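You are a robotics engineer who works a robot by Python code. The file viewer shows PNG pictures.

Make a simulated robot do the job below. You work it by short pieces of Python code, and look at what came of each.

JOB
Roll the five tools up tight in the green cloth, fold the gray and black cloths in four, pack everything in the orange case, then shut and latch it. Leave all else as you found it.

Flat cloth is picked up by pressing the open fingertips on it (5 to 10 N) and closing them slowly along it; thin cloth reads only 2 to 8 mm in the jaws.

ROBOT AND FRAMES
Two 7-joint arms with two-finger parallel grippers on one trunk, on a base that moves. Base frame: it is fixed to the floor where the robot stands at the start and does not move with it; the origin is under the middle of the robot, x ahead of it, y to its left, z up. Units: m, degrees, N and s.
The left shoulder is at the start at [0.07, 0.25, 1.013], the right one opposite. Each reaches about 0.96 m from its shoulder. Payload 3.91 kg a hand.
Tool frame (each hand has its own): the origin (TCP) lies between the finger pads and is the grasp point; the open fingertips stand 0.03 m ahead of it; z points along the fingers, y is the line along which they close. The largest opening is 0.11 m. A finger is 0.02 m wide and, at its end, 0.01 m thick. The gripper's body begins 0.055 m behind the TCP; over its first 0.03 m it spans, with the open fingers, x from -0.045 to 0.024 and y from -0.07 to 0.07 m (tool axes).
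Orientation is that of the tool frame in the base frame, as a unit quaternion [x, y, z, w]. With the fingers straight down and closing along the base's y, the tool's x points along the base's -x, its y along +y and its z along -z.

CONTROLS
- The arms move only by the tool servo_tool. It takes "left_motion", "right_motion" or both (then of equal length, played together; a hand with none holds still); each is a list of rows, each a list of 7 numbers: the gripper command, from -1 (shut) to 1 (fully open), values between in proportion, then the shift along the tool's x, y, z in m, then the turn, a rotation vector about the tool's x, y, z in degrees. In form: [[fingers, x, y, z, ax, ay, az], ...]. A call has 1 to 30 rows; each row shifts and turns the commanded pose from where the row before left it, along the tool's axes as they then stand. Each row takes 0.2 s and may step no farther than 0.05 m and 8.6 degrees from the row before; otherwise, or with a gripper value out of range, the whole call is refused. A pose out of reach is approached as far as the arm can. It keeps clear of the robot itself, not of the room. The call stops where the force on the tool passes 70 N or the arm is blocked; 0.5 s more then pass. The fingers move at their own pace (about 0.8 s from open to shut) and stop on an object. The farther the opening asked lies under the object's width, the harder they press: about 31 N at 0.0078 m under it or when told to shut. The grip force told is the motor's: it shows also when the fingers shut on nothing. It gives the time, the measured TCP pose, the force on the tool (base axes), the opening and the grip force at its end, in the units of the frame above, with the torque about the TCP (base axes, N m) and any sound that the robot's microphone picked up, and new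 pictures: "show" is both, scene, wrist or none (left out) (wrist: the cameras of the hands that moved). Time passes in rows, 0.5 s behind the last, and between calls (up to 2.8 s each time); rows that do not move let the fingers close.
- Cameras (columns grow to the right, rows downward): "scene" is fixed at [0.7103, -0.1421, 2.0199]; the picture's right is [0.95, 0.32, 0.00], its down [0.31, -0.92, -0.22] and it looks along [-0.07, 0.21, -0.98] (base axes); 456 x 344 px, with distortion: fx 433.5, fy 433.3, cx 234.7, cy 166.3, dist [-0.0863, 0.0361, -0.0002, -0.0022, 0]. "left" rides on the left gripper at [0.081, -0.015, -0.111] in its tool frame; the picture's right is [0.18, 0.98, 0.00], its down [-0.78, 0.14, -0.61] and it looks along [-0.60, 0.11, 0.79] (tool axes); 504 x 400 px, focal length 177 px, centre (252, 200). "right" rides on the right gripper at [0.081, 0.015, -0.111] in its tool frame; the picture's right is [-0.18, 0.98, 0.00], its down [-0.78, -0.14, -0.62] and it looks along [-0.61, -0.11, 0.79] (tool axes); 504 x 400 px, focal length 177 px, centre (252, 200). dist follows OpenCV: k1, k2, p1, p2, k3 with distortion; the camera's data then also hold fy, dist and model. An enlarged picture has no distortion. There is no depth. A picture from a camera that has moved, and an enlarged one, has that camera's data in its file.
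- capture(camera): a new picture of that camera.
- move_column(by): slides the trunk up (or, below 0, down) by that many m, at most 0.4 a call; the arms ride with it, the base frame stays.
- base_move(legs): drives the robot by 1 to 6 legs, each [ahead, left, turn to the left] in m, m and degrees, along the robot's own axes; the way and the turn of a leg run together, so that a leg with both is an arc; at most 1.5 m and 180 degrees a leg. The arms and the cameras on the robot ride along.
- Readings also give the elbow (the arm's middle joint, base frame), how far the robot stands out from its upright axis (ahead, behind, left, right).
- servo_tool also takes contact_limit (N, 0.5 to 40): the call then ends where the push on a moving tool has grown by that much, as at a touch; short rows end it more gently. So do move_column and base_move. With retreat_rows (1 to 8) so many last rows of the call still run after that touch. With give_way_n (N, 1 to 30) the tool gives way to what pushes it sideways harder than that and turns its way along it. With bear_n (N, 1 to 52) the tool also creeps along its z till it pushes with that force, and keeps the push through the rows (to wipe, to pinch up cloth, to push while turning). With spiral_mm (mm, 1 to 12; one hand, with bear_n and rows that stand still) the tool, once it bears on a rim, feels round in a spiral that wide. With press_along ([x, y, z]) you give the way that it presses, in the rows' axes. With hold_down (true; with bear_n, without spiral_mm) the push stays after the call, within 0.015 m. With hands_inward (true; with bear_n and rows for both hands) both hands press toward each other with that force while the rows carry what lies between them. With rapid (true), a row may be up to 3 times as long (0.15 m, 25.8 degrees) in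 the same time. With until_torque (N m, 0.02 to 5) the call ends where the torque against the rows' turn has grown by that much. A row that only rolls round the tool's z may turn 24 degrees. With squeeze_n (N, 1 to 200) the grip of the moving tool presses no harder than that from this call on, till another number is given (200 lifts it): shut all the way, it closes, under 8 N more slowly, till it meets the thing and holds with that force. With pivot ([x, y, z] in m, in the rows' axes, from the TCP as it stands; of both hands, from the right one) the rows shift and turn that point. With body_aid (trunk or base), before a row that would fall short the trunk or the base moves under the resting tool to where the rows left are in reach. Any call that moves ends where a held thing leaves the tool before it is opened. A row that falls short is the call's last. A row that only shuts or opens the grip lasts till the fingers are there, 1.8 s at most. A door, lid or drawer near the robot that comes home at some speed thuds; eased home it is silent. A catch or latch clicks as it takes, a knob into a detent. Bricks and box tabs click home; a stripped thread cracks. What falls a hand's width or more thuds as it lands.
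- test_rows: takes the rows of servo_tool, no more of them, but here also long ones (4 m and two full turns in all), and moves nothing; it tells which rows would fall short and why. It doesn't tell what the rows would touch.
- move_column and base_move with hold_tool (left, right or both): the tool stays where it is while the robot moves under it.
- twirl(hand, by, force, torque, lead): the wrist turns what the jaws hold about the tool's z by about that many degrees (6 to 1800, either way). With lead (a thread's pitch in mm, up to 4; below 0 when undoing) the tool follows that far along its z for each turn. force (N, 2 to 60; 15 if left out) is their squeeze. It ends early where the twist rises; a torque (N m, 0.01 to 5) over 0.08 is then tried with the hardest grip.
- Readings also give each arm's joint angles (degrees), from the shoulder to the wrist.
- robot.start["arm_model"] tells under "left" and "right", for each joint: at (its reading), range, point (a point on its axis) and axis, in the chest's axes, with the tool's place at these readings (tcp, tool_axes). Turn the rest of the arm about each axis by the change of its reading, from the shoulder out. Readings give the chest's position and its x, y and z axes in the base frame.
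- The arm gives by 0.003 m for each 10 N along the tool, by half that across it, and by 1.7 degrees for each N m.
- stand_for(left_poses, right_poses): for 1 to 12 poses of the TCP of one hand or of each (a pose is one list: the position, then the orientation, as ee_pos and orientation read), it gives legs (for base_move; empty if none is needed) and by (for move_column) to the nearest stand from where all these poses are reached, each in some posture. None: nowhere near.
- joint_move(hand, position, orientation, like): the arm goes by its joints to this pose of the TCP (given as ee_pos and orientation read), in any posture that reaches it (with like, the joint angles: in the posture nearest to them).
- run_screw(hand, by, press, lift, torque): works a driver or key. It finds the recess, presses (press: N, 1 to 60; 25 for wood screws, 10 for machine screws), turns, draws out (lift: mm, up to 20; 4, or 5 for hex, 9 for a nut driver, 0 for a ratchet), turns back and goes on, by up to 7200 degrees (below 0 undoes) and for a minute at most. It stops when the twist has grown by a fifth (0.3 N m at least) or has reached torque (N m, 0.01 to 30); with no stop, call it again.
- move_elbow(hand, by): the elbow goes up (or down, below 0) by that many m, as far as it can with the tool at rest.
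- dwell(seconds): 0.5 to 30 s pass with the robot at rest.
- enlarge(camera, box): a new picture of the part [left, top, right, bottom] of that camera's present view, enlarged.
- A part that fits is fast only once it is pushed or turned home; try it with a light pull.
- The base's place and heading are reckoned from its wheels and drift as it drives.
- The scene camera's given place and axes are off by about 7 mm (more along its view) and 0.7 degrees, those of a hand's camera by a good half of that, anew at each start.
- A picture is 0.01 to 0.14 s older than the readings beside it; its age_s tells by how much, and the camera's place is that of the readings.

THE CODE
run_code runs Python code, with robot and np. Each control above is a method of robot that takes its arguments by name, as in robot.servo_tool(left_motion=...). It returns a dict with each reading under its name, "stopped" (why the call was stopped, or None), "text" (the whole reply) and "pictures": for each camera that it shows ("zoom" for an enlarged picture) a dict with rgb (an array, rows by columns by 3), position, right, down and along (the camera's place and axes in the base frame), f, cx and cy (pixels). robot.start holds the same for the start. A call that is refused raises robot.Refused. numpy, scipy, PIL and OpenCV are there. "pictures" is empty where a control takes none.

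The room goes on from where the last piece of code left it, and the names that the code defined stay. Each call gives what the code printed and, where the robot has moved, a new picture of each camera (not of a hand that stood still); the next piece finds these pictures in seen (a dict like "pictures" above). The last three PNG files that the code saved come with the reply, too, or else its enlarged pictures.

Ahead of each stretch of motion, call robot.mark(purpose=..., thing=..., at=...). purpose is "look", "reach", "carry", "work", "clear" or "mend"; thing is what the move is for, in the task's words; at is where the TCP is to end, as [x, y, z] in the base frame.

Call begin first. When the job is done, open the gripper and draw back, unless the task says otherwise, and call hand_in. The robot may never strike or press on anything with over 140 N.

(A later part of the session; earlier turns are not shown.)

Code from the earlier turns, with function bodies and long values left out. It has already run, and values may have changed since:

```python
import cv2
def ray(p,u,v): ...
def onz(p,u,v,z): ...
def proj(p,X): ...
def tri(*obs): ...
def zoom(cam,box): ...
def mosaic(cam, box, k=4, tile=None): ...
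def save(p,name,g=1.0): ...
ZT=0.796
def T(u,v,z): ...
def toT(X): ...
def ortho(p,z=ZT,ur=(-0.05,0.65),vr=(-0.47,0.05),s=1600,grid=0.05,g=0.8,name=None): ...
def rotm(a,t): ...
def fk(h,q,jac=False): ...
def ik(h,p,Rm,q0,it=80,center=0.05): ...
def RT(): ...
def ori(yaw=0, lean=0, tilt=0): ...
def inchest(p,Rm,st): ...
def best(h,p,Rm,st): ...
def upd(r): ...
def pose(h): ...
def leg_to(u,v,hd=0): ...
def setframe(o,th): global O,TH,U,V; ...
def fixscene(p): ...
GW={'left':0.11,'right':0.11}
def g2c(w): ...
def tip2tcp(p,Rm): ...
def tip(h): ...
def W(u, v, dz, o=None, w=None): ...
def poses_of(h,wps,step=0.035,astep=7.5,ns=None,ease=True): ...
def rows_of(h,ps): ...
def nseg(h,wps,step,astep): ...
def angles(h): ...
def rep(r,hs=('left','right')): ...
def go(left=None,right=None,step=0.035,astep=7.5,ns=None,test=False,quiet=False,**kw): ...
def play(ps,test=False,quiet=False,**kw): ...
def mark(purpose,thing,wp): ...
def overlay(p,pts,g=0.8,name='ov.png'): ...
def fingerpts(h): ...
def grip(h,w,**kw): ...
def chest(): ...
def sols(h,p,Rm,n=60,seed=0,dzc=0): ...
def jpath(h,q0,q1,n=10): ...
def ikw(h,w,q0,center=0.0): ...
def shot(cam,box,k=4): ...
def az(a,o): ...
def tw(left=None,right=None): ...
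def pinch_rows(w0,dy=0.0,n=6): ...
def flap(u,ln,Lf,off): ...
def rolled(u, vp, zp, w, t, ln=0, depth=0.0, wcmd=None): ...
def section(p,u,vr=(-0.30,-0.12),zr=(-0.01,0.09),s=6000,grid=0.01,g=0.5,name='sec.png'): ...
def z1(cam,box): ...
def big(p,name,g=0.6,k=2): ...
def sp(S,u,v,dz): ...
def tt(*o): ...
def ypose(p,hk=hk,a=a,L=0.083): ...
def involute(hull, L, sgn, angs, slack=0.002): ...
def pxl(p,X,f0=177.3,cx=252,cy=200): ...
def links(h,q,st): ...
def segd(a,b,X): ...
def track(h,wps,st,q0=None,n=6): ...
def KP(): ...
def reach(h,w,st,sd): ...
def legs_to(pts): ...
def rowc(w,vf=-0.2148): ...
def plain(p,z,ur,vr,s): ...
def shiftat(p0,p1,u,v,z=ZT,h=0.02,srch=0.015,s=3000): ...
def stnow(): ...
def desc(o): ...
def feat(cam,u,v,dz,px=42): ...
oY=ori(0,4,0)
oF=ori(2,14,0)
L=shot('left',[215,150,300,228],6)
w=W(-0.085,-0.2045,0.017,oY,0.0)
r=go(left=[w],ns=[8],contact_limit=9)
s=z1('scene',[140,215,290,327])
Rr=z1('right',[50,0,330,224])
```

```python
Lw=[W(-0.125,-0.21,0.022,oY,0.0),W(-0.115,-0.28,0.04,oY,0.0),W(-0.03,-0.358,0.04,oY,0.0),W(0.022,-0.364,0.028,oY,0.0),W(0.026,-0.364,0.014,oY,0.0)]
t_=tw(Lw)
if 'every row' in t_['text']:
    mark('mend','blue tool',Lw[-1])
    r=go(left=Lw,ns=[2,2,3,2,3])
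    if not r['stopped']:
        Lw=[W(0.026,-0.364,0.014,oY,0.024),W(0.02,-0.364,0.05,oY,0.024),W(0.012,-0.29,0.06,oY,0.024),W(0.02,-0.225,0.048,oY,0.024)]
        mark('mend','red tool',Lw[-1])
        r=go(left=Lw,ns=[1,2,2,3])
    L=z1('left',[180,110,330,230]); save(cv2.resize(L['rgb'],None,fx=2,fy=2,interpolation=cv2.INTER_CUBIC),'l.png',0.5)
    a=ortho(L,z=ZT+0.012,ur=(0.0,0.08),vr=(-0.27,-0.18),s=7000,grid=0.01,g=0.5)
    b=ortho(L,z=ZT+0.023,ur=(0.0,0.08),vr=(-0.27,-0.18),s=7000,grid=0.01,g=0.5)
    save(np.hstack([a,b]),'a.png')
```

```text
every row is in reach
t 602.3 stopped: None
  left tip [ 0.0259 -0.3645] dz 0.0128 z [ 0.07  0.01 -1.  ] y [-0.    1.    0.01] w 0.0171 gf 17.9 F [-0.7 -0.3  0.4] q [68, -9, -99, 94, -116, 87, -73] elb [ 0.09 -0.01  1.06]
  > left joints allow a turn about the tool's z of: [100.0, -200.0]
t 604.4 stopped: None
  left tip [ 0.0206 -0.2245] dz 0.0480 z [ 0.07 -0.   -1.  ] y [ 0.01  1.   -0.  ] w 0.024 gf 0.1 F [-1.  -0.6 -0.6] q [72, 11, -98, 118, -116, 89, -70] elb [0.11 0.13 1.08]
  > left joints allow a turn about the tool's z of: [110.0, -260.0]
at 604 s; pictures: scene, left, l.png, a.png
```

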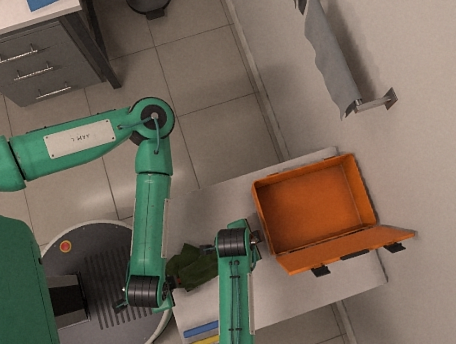

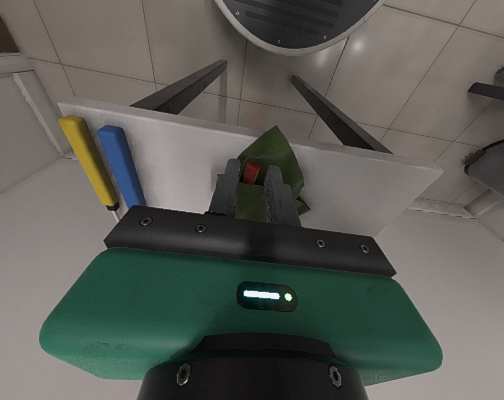

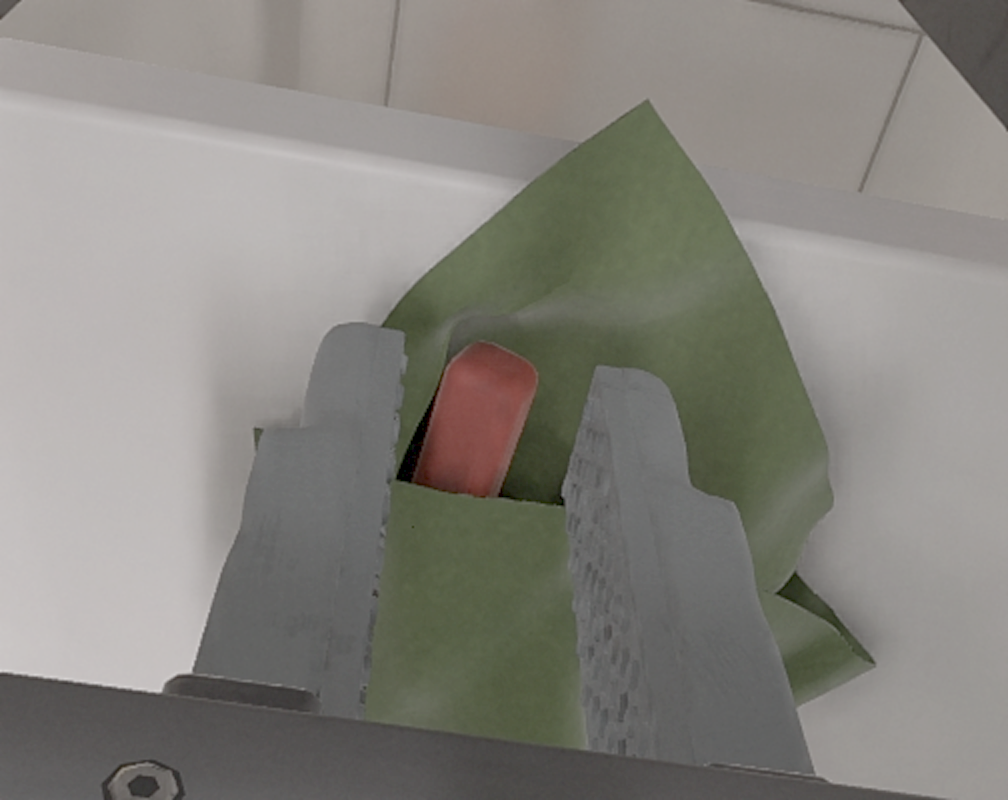

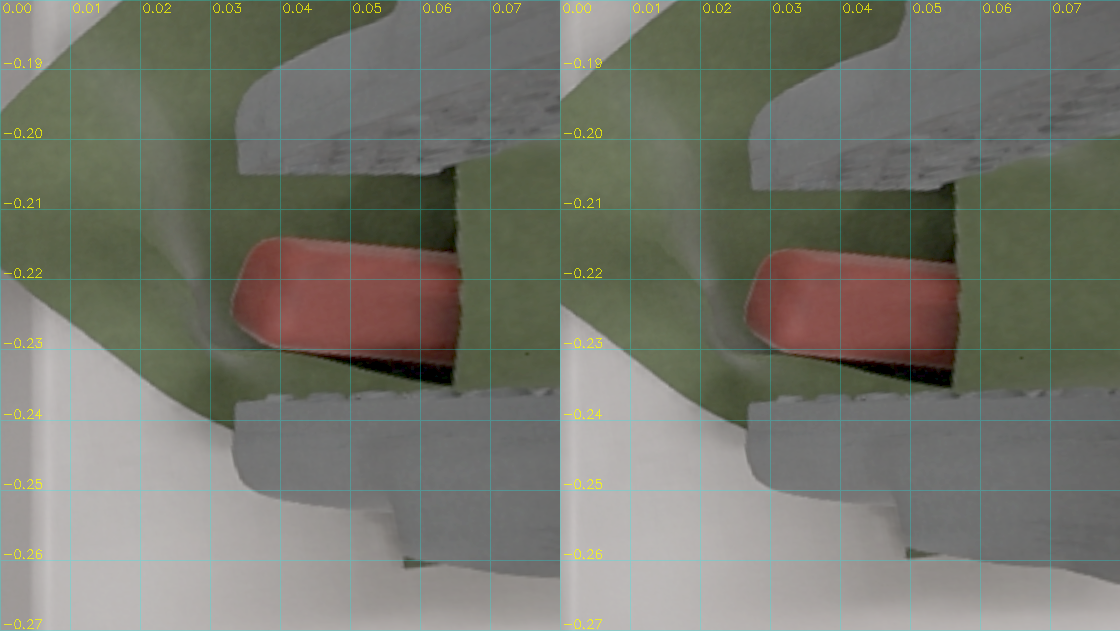

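```python
oYr=ori(-6,4,0)
Lw=[W(0.040,-0.2228,0.034,oYr,0.021),W(0.0425,-0.2230,0.0145,oYr,0.021)]
mark('mend','red tool',Lw[-1])
r=go(left=Lw,ns=[2,3],quiet=True)
grip('left',0.0,squeeze_n=20)
w=W(-0.005,-0.218,0.021,oYr,0.0)
r=go(left=[w],ns=[8],contact_limit=9); rep(r,['right'])
s=z1('scene',[140,215,290,327]); ortho(s,z=ZT+0.012,ur=(-0.1,0.32),vr=(-0.36,-0.12),s=2800,grid=0.02,g=0.6,name='s.png')
L=z1('left',[170,120,350,264]); save(cv2.resize(L['rgb'],None,fx=2,fy=2,interpolation=cv2.INTER_CUBIC),'l.png',0.5)
```

```text
t 606.8 stopped: None
  left tip [ 0.0422 -0.2227] dz 0.0147 z [ 0.07  0.   -1.  ] y [0.1  0.99 0.01] w 0.0132 gf 20.1 F [-1.  -0.5 -0.4] q [71, 12, -101, 113, -117, 85, -80] elb [0.11 0.14 1.08]
  > left joints allow a turn about the tool's z of: [100.0, -280.0]
t 609.2 stopped: None
  left tip [-0.0055 -0.2183] dz 0.0202 z [ 0.06  0.   -1.  ] y [0.1  0.99 0.01] w 0.0132 gf 19.3 F [-1.1 -0.1 -0.8] q [70, 10, -103, 119, -119, 88, -73] elb [0.1  0.13 1.07]
  > left joints allow a turn about the tool's z of: [110.0, -270.0]
t 609.2 stopped: None
  right tip [ 0.2648 -0.1876] dz 0.0047 z [ 0.24  0.   -0.97] y [-0.05  1.   -0.01] w 0.0126 gf 18.1 F [-0.1 -0.2 -0.3] q [72, 18, -95, 90, 59, -76, 74] elb [ 0.09 -0.53  1.09]
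  > left joints allow a turn about the tool's z of: [110.0, -270.0]
at 609 s; pictures: scene, left, s.png, l.png
```

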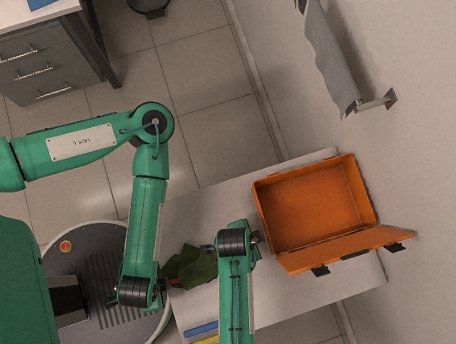

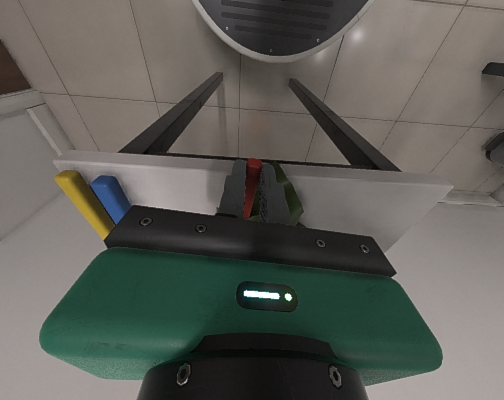

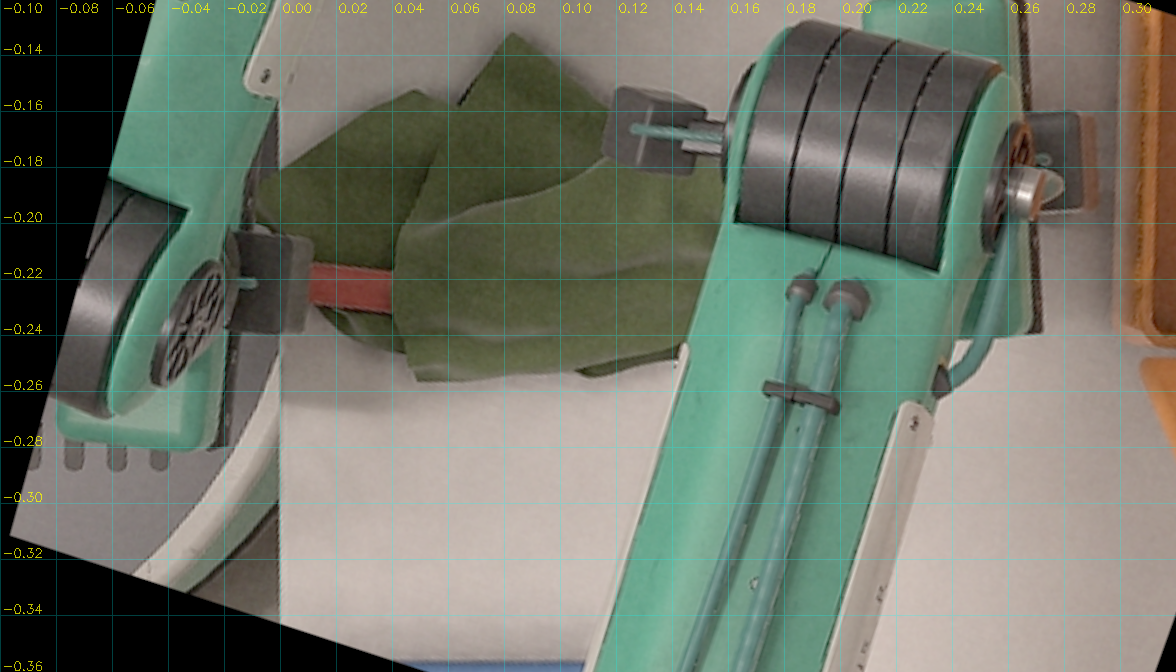

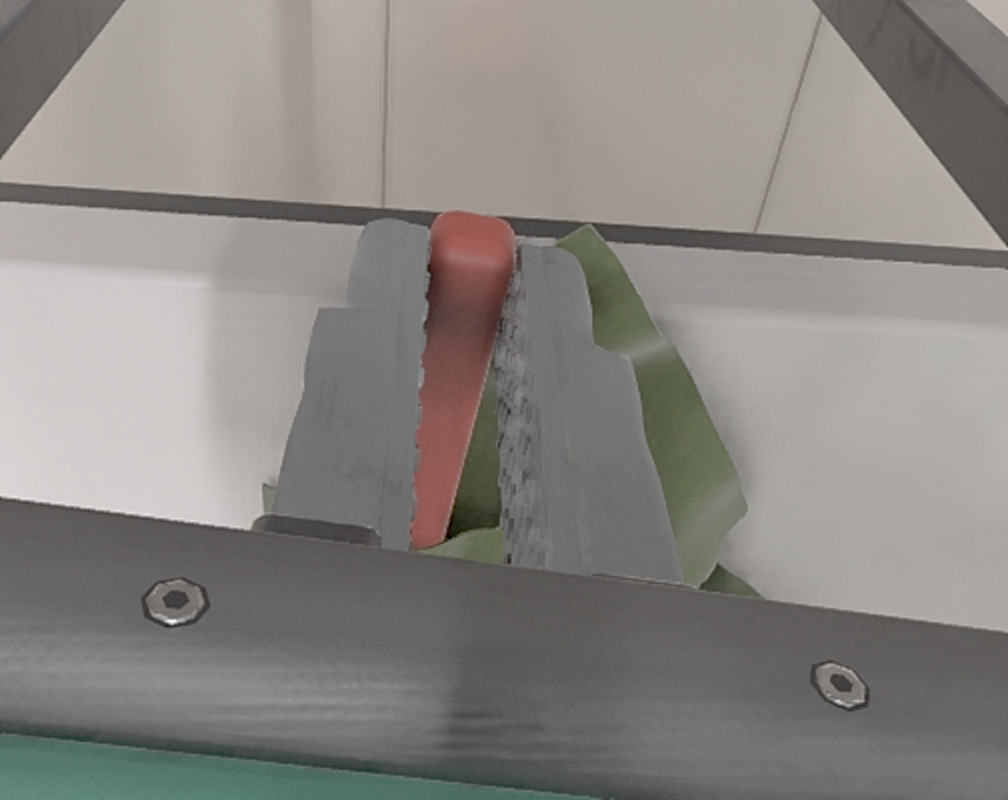

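```python
Lw=[W(-0.06,-0.2125,0.022,oYr,0.0),W(-0.122,-0.206,0.024,oYr,0.0)]
r=go(left=Lw,ns=[5,4]); 
s=z1('scene',[140,215,290,327]); ortho(s,z=ZT+0.012,ur=(-0.14,0.32),vr=(-0.40,-0.12),s=2500,grid=0.02,g=0.6,name='s.png')
```

```text
t 611.4 stopped: None
  left tip [-0.1213 -0.2065] dz 0.0243 z [ 0.07 -0.   -1.  ] y [0.1  0.99 0.01] w 0.0132 gf 20.4 F [-1.  -0.5 -0.9] q [64, 4, -108, 131, -126, 96, -55] elb [0.09 0.08 1.03]
  > left joints allow a turn about the tool's z of: [140.0, -240.0]
at 611 s; pictures: scene, left, s.png
```

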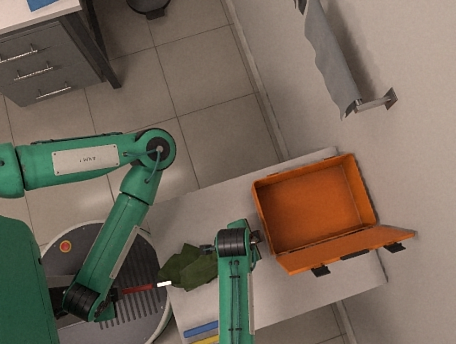

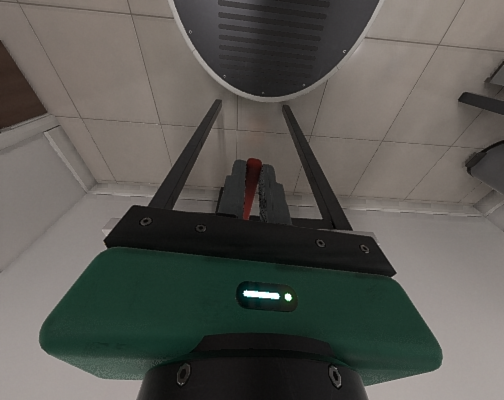

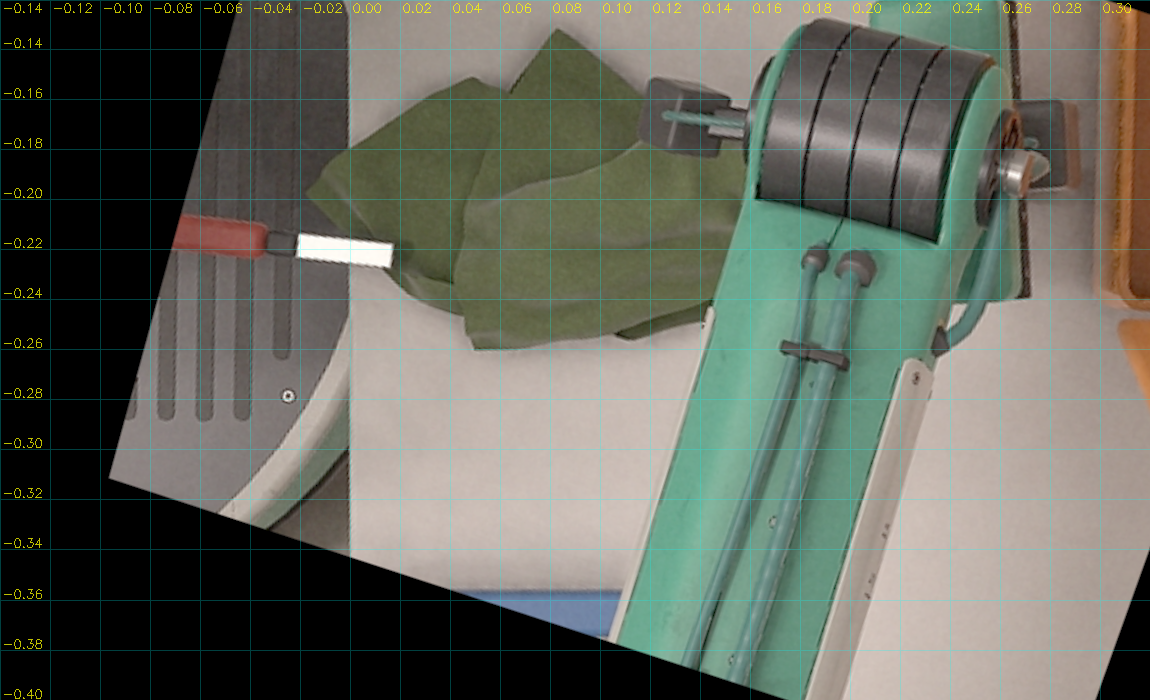

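```python
Lw=[W(-0.115,-0.27,0.035,ori(-3,4,0),0.0),W(-0.03,-0.33,0.035,oY,0.0),W(0.022,-0.335,0.026,oY,0.0),W(0.026,-0.335,0.0125,oY,0.0)]
t_=tw(Lw)
if 'every row' in t_['text']:
    mark('mend','red tool',Lw[-1])
    r=go(left=Lw,ns=[2,3,2,3])
    if not r['stopped']:
        Lw=[W(0.026,-0.335,0.0125,oY,0.021),W(0.02,-0.335,0.05,oY,0.022),W(0.025,-0.27,0.075,ori(0,10,0),0.03),W(0.035,-0.195,0.075,ori(0,14,0),0.036)]
        mark('mend','green cloth',Lw[-1])
        r=go(left=Lw,ns=[1,2,2,3])
    L=z1('left',[150,100,350,260]); save(cv2.resize(L['rgb'],None,fx=2,fy=2,interpolation=cv2.INTER_CUBIC),'l.png',0.5)
    Rr=z1('right',[50,0,330,224]); save(cv2.resize(Rr['rgb'],None,fx=2,fy=2,interpolation=cv2.INTER_CUBIC),'r.png',0.55)
```

```text
every row is in reach
t 613.6 stopped: None
  left tip [ 0.0259 -0.3351] dz 0.0131 z [ 0.07 -0.   -1.  ] y [ 0.  1. -0.] w 0.0132 gf 19.9 F [-1.3 -0.2  0.8] q [66, -4, -98, 99, -118, 89, -74] elb [0.09 0.03 1.05]
  > left joints allow a turn about the tool's z of: [100.0, -270.0]
t 615.8 stopped: None
  left tip [ 0.0345 -0.1941] dz 0.0747 z [ 0.25  0.   -0.97] y [-0.  1.  0.] w 0.0372 gf 0.1 F [-1.1 -0.5 -0.4] q [73, 14, -99, 125, -124, 95, -66] elb [0.11 0.15 1.1 ]
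  > left joints allow a turn about the tool's z of: [120.0, -250.0]
at 616 s; pictures: scene, left, l.png, r.png
```

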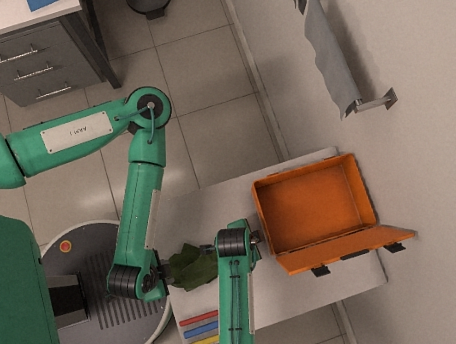

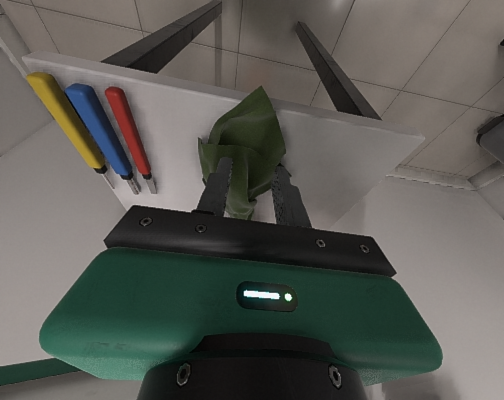

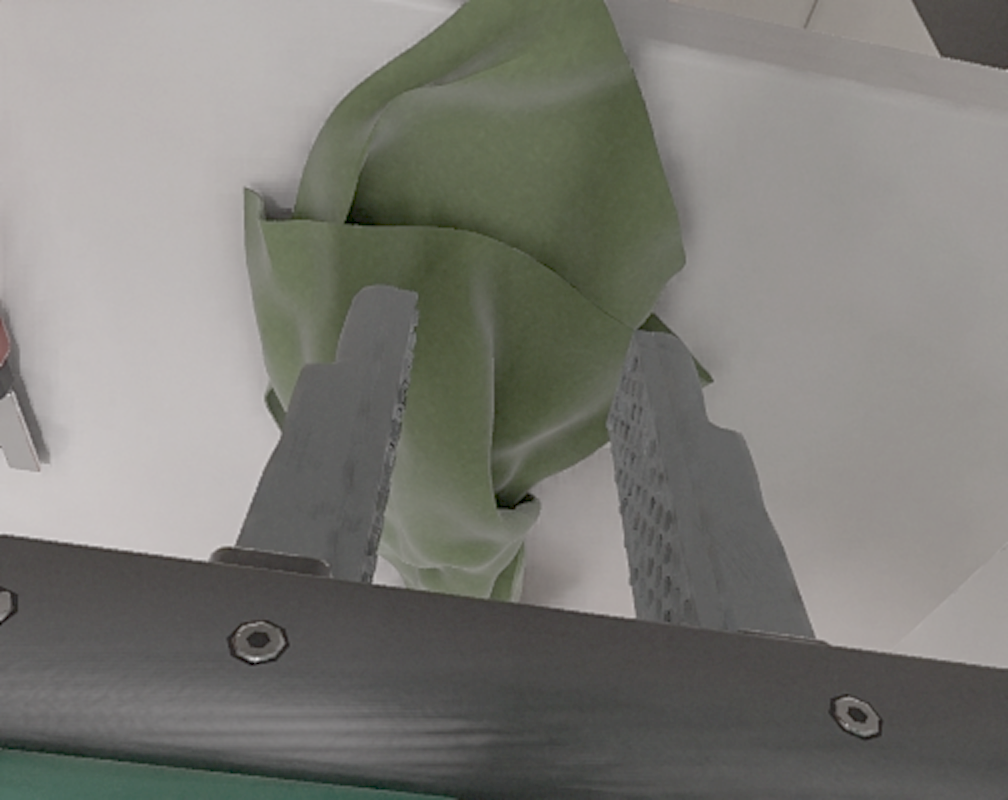

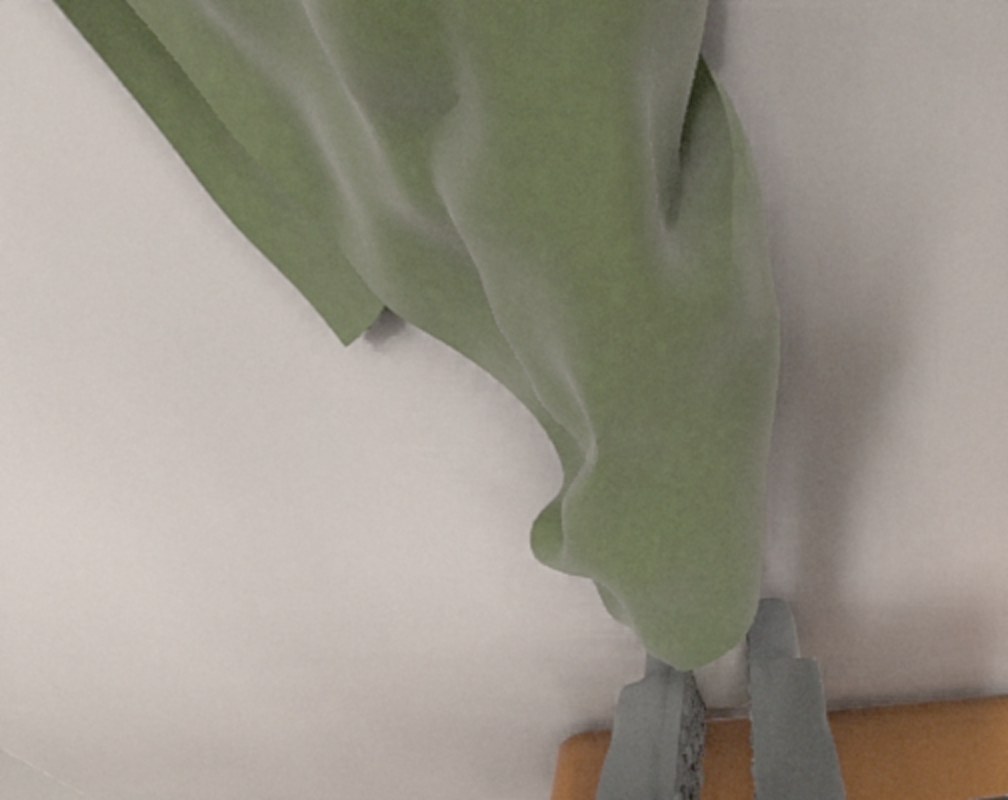

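```python
Rw=[W(0.265,-0.1876,0.005,oF,0.03),W(0.272,-0.188,0.03,oF,0.034),W(0.265,-0.19,0.075,oF,0.034)]
mark('mend','white and purple tools',Rw[-1])
r=go(right=Rw,ns=[1,2,2])
Rr=shot('right',[100,0,330,200],4); save(Rr,'r.png',0.55)
L=shot('left',[200,150,300,228],6); save(L,'l.png',0.45)
```

```text
t 617.3 stopped: None
  right tip [ 0.2647 -0.1896] dz 0.0753 z [ 0.24  0.   -0.97] y [-0.04  1.   -0.01] w 0.0345 gf 0.0 F [ 0.1  0.5 -0.4] q [77, 20, -92, 95, 63, -81, 75] elb [ 0.09 -0.54  1.12]
  > right joints allow a turn about the tool's z of: [140.0, -250.0]
at 617 s; pictures: scene, right, r.png, l.png
```

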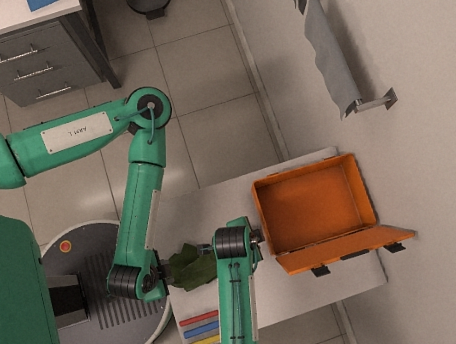

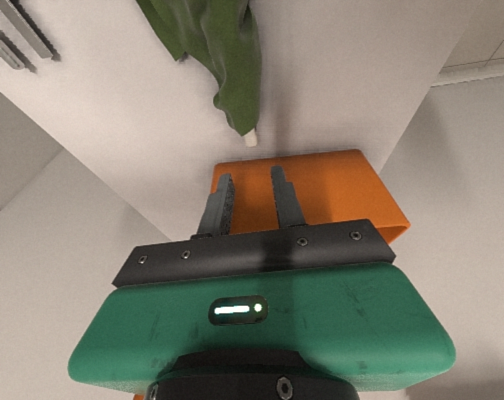

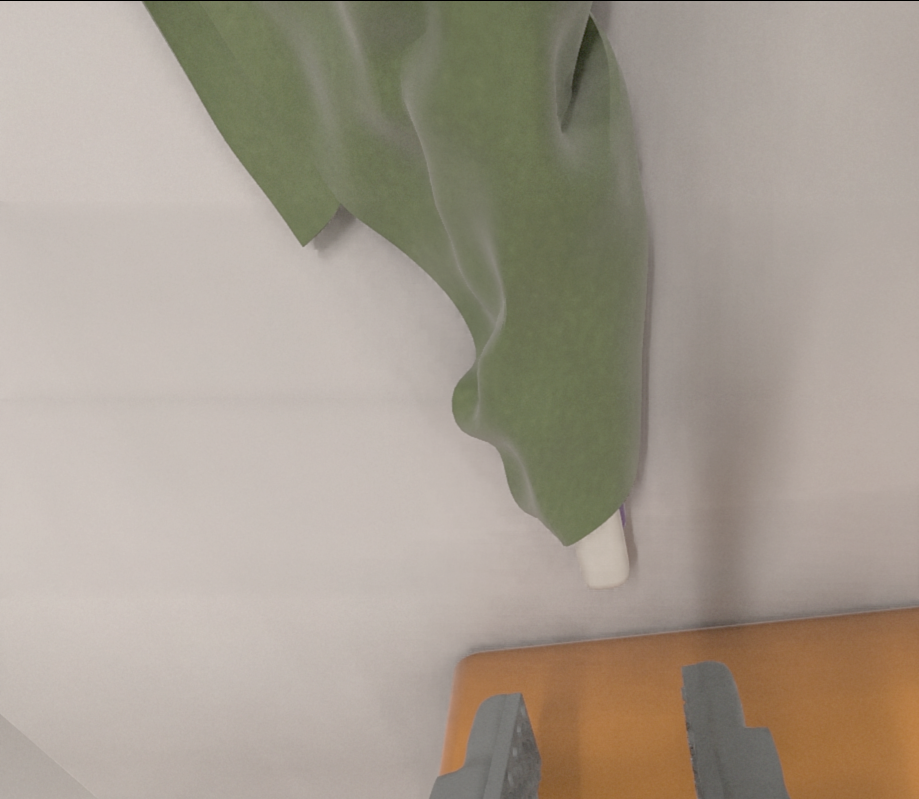

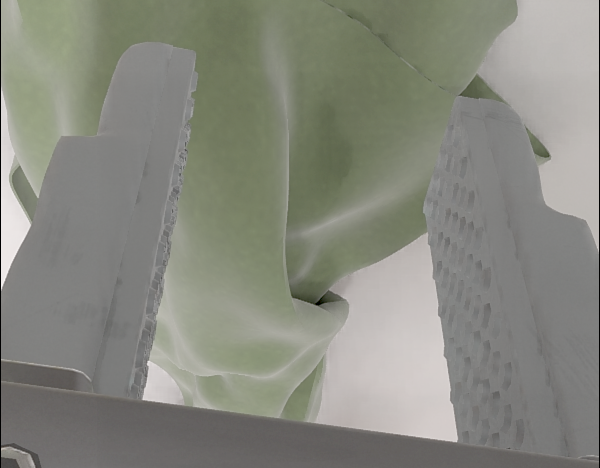

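```python
S=shot('scene',[160,225,240,305],6); L=shot('left',[185,80,300,200],6)
a=ortho(S,z=ZT+0.005,ur=(-0.03,0.15),vr=(-0.29,-0.11),s=3800,grid=0.01,g=0.45)
b=ortho(L,z=ZT+0.012,ur=(-0.03,0.15),vr=(-0.29,-0.11),s=3800,grid=0.01,g=0.45)
save(np.hstack([a,b]),'a.png'); save(L,'l.png',0.45)
```

```text
at 617 s; pictures: a.png, l.png
```

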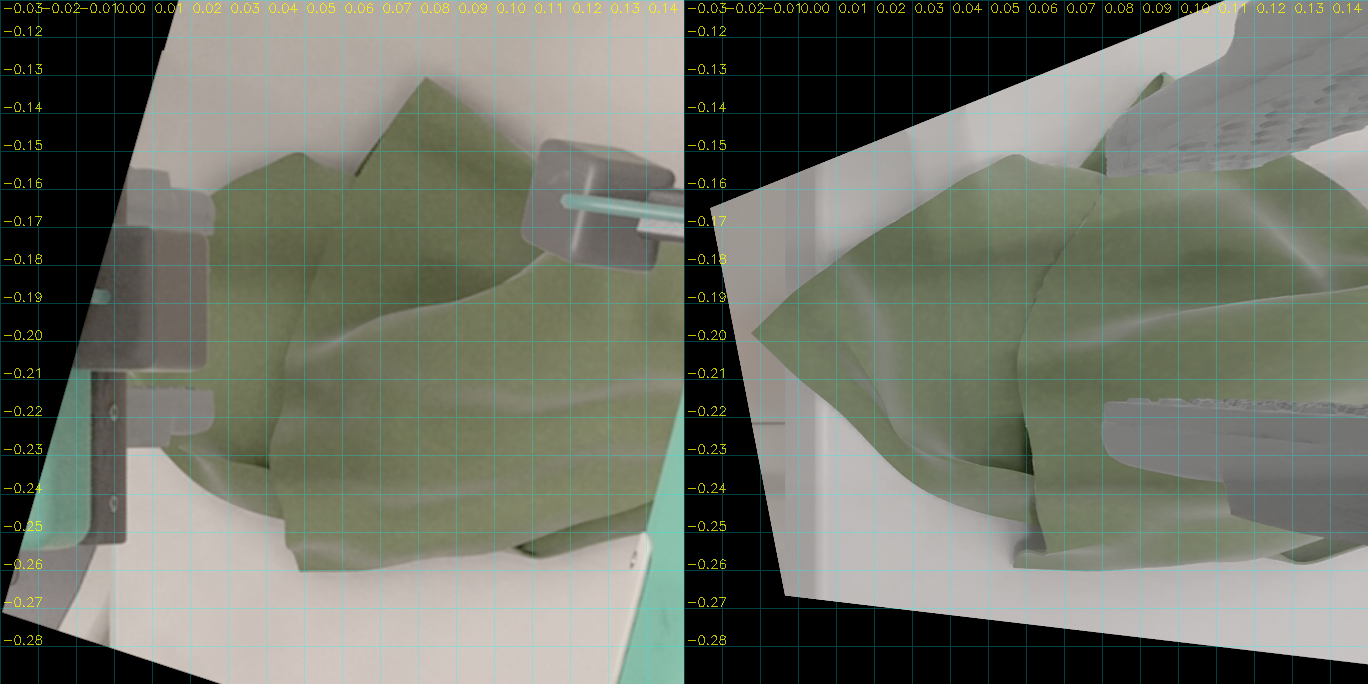

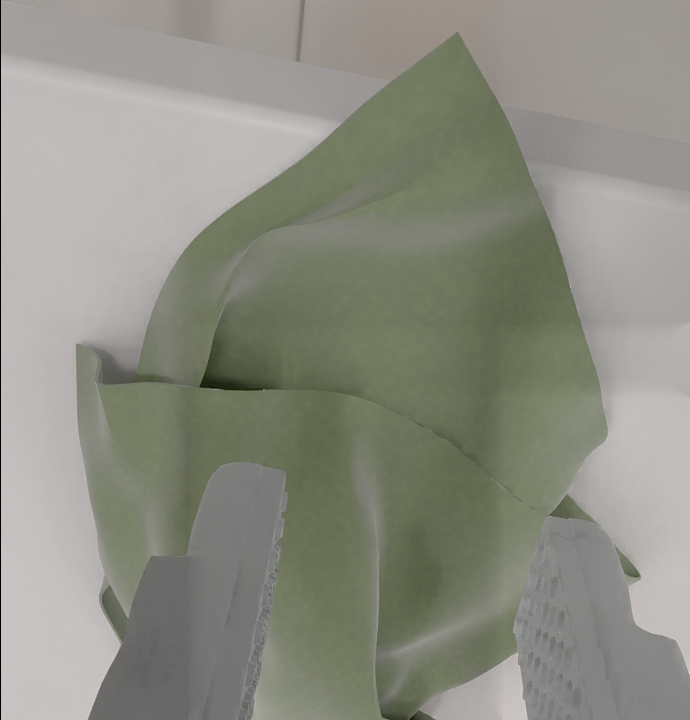

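```python
def pinch(hs,w0,F=5,dy=0.0,sq=20,n=6):
    hs=[hs] if isinstance(hs,str) else hs
    r=upd(robot.servo_tool(**{h+'_motion':[[g2c(w0),0,0,0,0,0,0]]*4 for h in hs},bear_n=F)); rep(r,hs)
    r=upd(robot.servo_tool(**{h+'_motion':pinch_rows(w0,dy[h] if isinstance(dy,dict) else dy,n) for h in hs},bear_n=F,squeeze_n=sq))
    for h in hs: GW[h]=0.0
    rep(r,hs); return r
oN=ori(0,12,-1.5)
Lw=[W(0.072,-0.222,0.035,oN,0.03),W(0.076,-0.223,0.0145,oN,0.03)]
mark('mend','green cloth',Lw[-1])
r=go(left=Lw,ns=[3,3],quiet=True)
pinch('left',0.03)
r=go(left=[W(0.072,-0.218,0.035,oN,0.0)],ns=[3])
L=z1('left',[150,80,350,240]); save(cv2.resize(L['rgb'],None,fx=2,fy=2,interpolation=cv2.INTER_CUBIC),'l.png',0.5)
```

```text
t 619.9 stopped: None
  left tip [ 0.0765 -0.2241] dz 0.0098 z [ 0.2  -0.03 -0.98] y [-0.    1.   -0.03] w 0.03 gf 0.2 F [-2.2  0.4  7.3] q [70, 12, -101, 112, -127, 86, -74] elb [0.1  0.14 1.07]
  > left joints allow a turn about the tool's z of: [120.0, -280.0]
t 623.7 stopped: None
  left tip [ 0.0764 -0.2241] dz 0.0101 z [ 0.2  -0.03 -0.98] y [ 0.    1.   -0.03] w 0.0027 gf 18.8 F [-1.3 -0.3  4.7] q [70, 12, -101, 113, -126, 86, -74] elb [0.1  0.14 1.07]
  > left joints allow a turn about the tool's z of: [120.0, -280.0]
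t 624.8 stopped: None
  left tip [ 0.0722 -0.2173] dz 0.0326 z [ 0.21 -0.03 -0.98] y [ 0.    1.   -0.03] w 0.0024 gf 18.3 F [-1.  -0.4 -0.5] q [71, 13, -100, 116, -125, 88, -73] elb [0.11 0.15 1.08]
  > left joints allow a turn about the tool's z of: [120.0, -280.0]
at 625 s; pictures: scene, left, l.png
```

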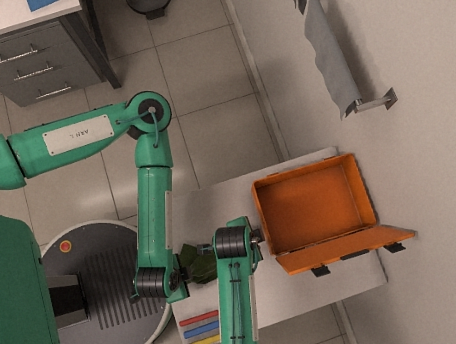

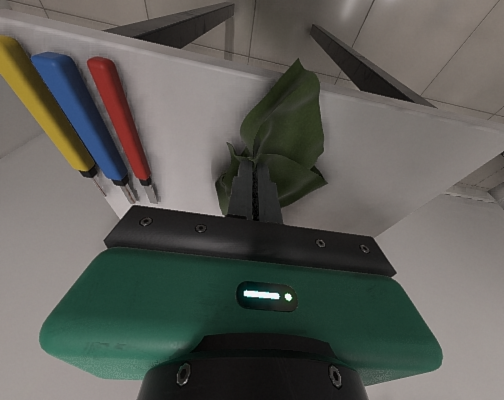

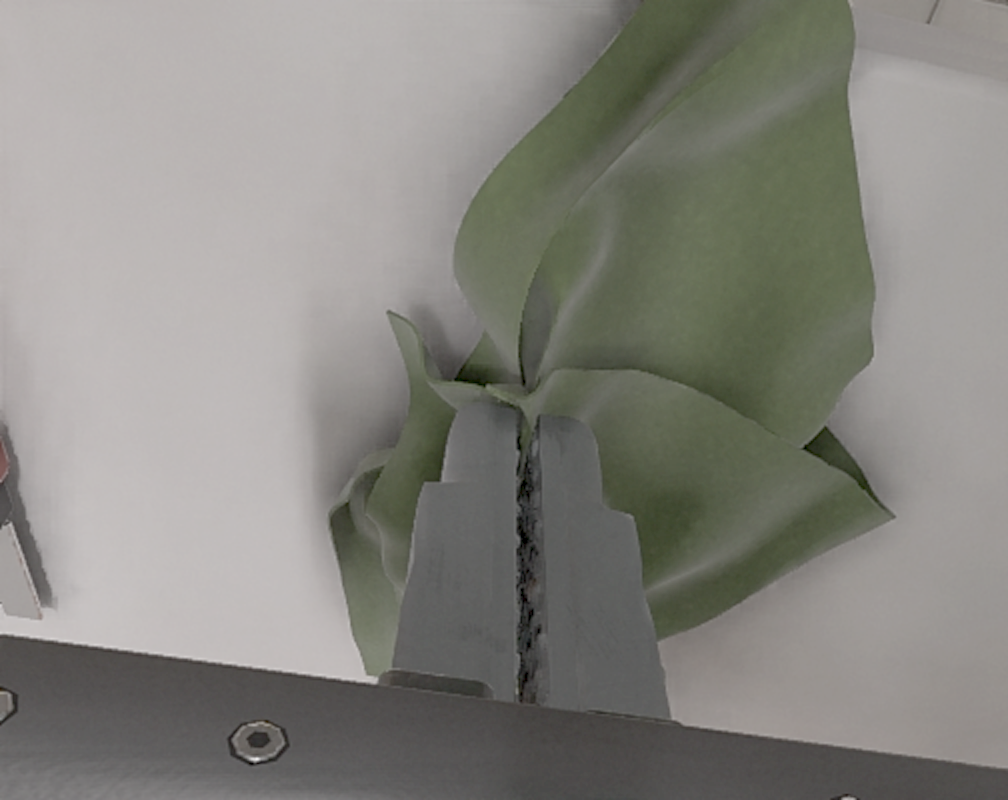

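```python
r=go(left=[W(0.062,-0.195,0.07,oN,0.0)],ns=[3])
L=z1('left',[150,80,350,240]); save(cv2.resize(L['rgb'],None,fx=2,fy=2,interpolation=cv2.INTER_CUBIC),'l.png',0.5)
Rr=z1('right',[60,0,330,216]); save(cv2.resize(Rr['rgb'],None,fx=2,fy=2,interpolation=cv2.INTER_CUBIC),'r.png',0.55)
```

```text
t 626.5 stopped: None
  left tip [ 0.0616 -0.1964] dz 0.0711 z [ 0.21 -0.03 -0.98] y [ 0.    1.   -0.03] w 0.0024 gf 18.6 F [-1.  -0.5 -0.5] q [74, 16, -98, 122, -122, 90, -71] elb [0.11 0.17 1.1 ]
  > left joints allow a turn about the tool's z of: [110.0, -260.0]
at 627 s; pictures: scene, left, l.png, r.png
```

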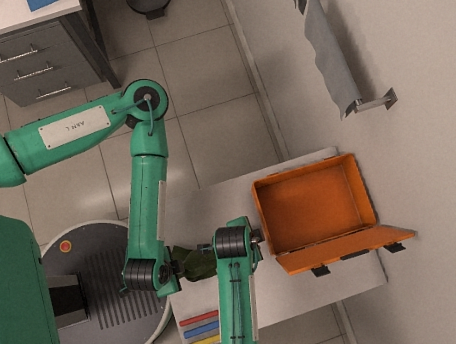

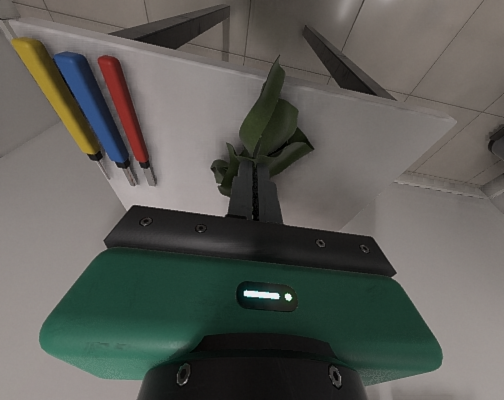

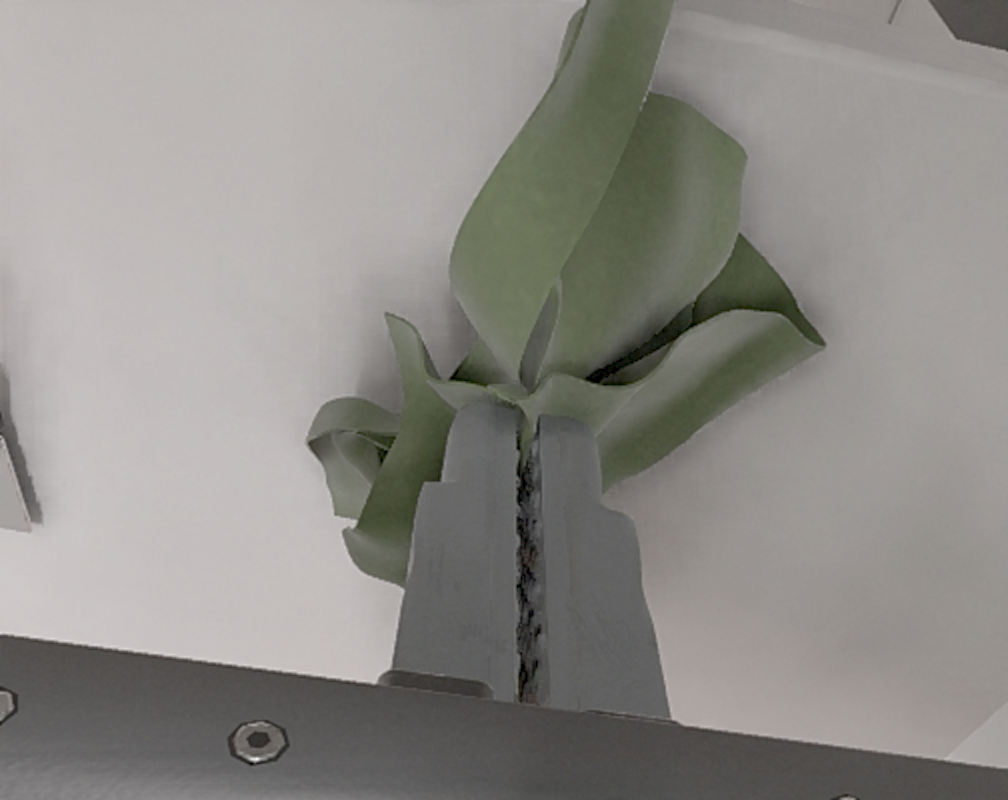

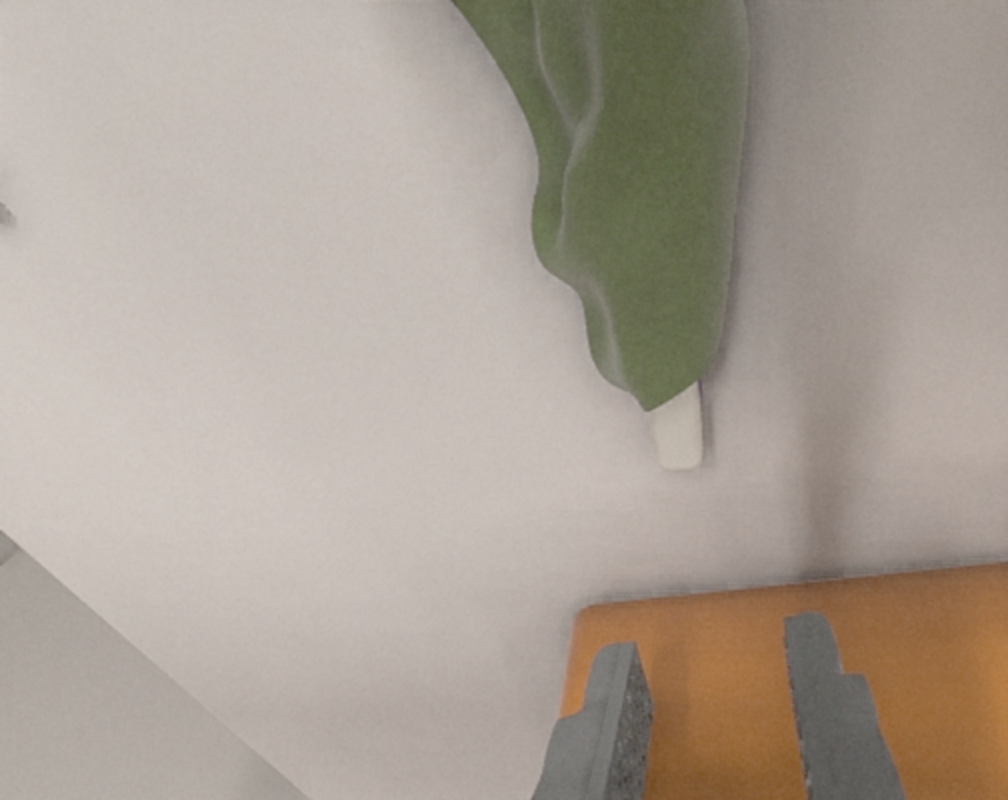

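```python
Rr=z1('right',[200,70,300,150]); S=shot('scene',[225,215,290,270],6)
a=ortho(Rr,z=ZT+0.014,ur=(0.21,0.31),vr=(-0.24,-0.15),s=4500,grid=0.01,g=0.5)
b=ortho(Rr,z=ZT+0.027,ur=(0.21,0.31),vr=(-0.24,-0.15),s=4500,grid=0.01,g=0.5)
c=ortho(S,z=ZT+0.02,ur=(0.21,0.31),vr=(-0.24,-0.15),s=4500,grid=0.01,g=0.5)
save(np.hstack([a,b,c]),'a.png'); print(toT(Rr['position']))
```

```text
[ 0.1526 -0.1783  0.9878]
at 627 s; pictures: a.png
```

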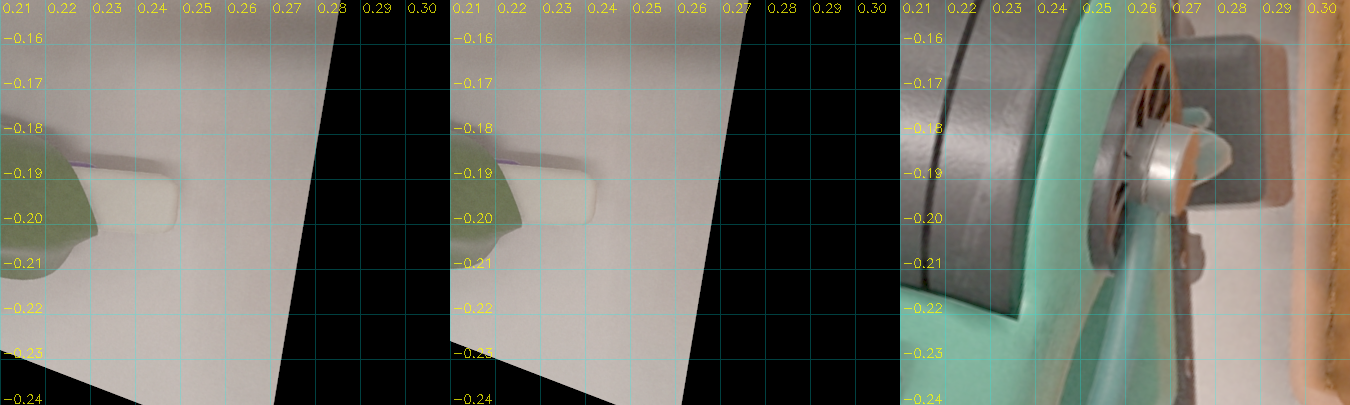

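```python
oW_=ori(-3,0,0)
Rw=[W(0.243,-0.1935,0.045,oW_,0.024),W(0.2385,-0.1935,0.0155,oW_,0.022)]
mark('mend','white tool',Rw[-1])
r=go(right=Rw,ns=[3,3],quiet=True)
grip('right',0.0,squeeze_n=22)
Rw=[W(0.252,-0.20,0.018,oW_,0.0),W(0.255,-0.235,0.016,ori(-12,0,0),0.0)]
r=go(right=Rw,ns=[2,4],contact_limit=6)
Rr=z1('right',[60,0,330,216]); save(cv2.resize(Rr['rgb'],None,fx=2,fy=2,interpolation=cv2.INTER_CUBIC),'r.png',0.55)
```

```text
t 629.2 stopped: None
  right tip [ 0.2391 -0.1933] dz 0.0149 z [ 0. -0. -1.] y [ 0.06  1.   -0.  ] w 0.012 gf 20.8 F [ 0.  -0.1  0.1] q [71, 18, -91, 87, 72, -83, 72] elb [ 0.09 -0.53  1.09]
  > right joints allow a turn about the tool's z of: [130.0, -240.0]
t 631.7 stopped: None
  right tip [ 0.2541 -0.2349] dz 0.0162 z [ 0.01 -0.   -1.  ] y [0.2  0.98 0.  ] w 0.012 gf 20.8 F [-1.2  1.  -0.1] q [71, 22, -90, 88, 72, -82, 77] elb [ 0.08 -0.56  1.09]
  > right joints allow a turn about the tool's z of: [100.0, -250.0]
at 633 s; pictures: scene, right, r.png
```

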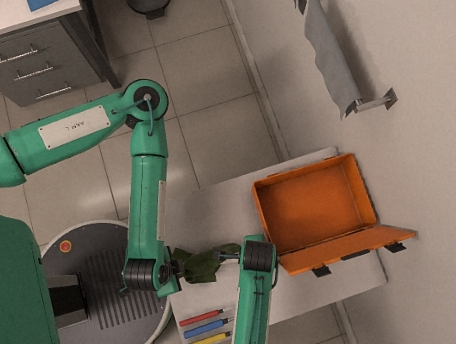

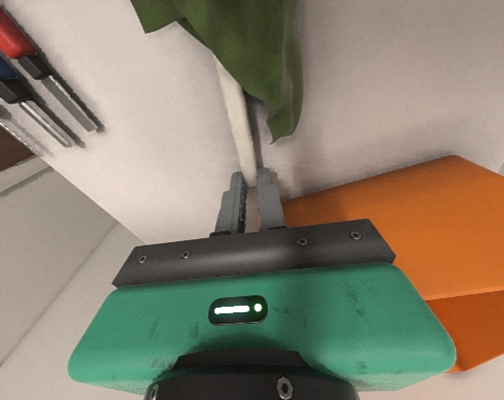

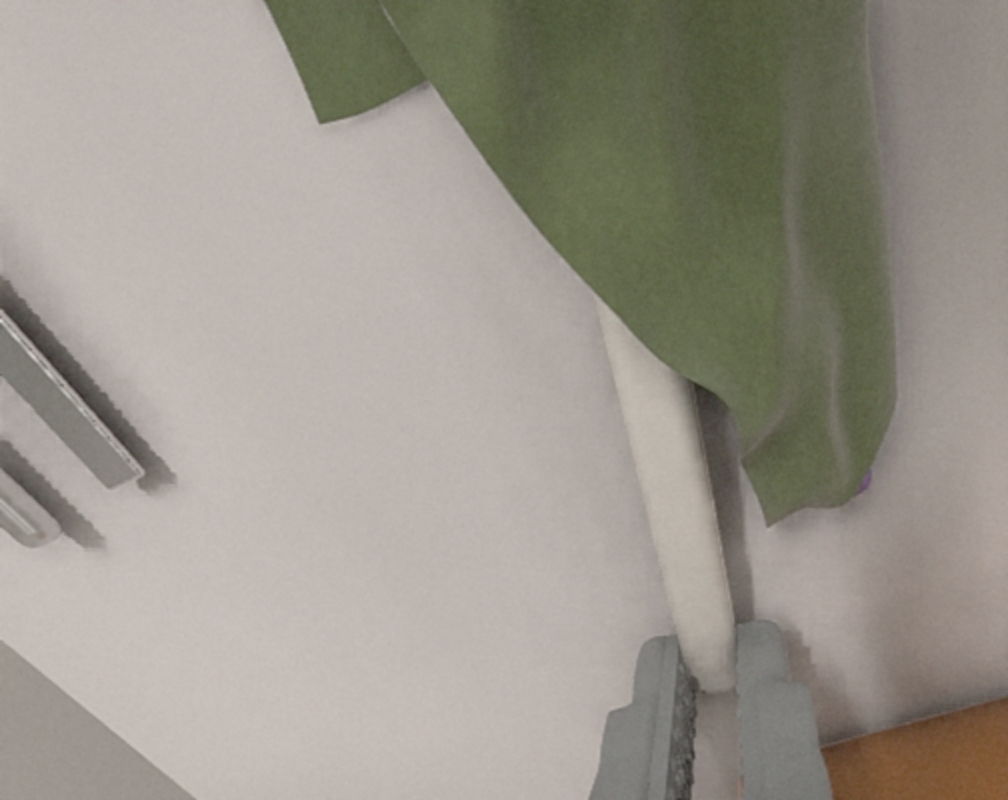

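```python
Rw=[W(0.238,-0.29,0.016,ori(-32,0,0),0.0),W(0.225,-0.35,0.018,ori(-48,0,0),0.0),W(0.225,-0.395,0.025,ori(-48,0,0),0.0)]
t_=tw(None,Rw); print(track('right',Rw,stnow()))
if 'every row' in t_['text']:
    r=go(right=Rw,ns=[5,4,3],contact_limit=6)
    S=shot('scene',[160,215,290,335],5); ortho(S,z=ZT+0.012,ur=(-0.03,0.32),vr=(-0.42,-0.12),s=2800,grid=0.02,g=0.6,name='s.png')
    Rr=z1('right',[60,0,330,216]); save(cv2.resize(Rr['rgb'],None,fx=2,fy=2,interpolation=cv2.INTER_CUBIC),'r.png',0.55)
```

```text
every row is in reach
[([67, 30, -85, 93, 70, -85, 94], np.float64(0.0), [0.05, -0.61, 1.07], [0.24, -0.29, 1.03], np.float64(0.065)), ([63, 38, -81, 98, 68, -86, 106], np.float64(0.0), [0.01, -0.65, 1.07], [0.22, -0.35, 1.03], np.float64(0.107)), ([63, 43, -79, 99, 70, -86, 102], np.float64(0.0), [-0.01, -0.68, 1.08], [0.22, -0.4, 1.04], np.float64(0.141))]
t 639.8 stopped: None
  right tip [ 0.2246 -0.3953] dz 0.0251 z [-0.  0. -1.] y [ 0.75  0.66 -0.  ] w 0.012 gf 20.9 F [-0.4 -0.2  0. ] q [68, 44, -86, 100, 73, -82, 104] elb [-0.   -0.69  1.1 ]
  > right joints allow a turn about the tool's z of: [70.0, -280.0]
at 640 s; pictures: scene, right, s.png, r.png
```

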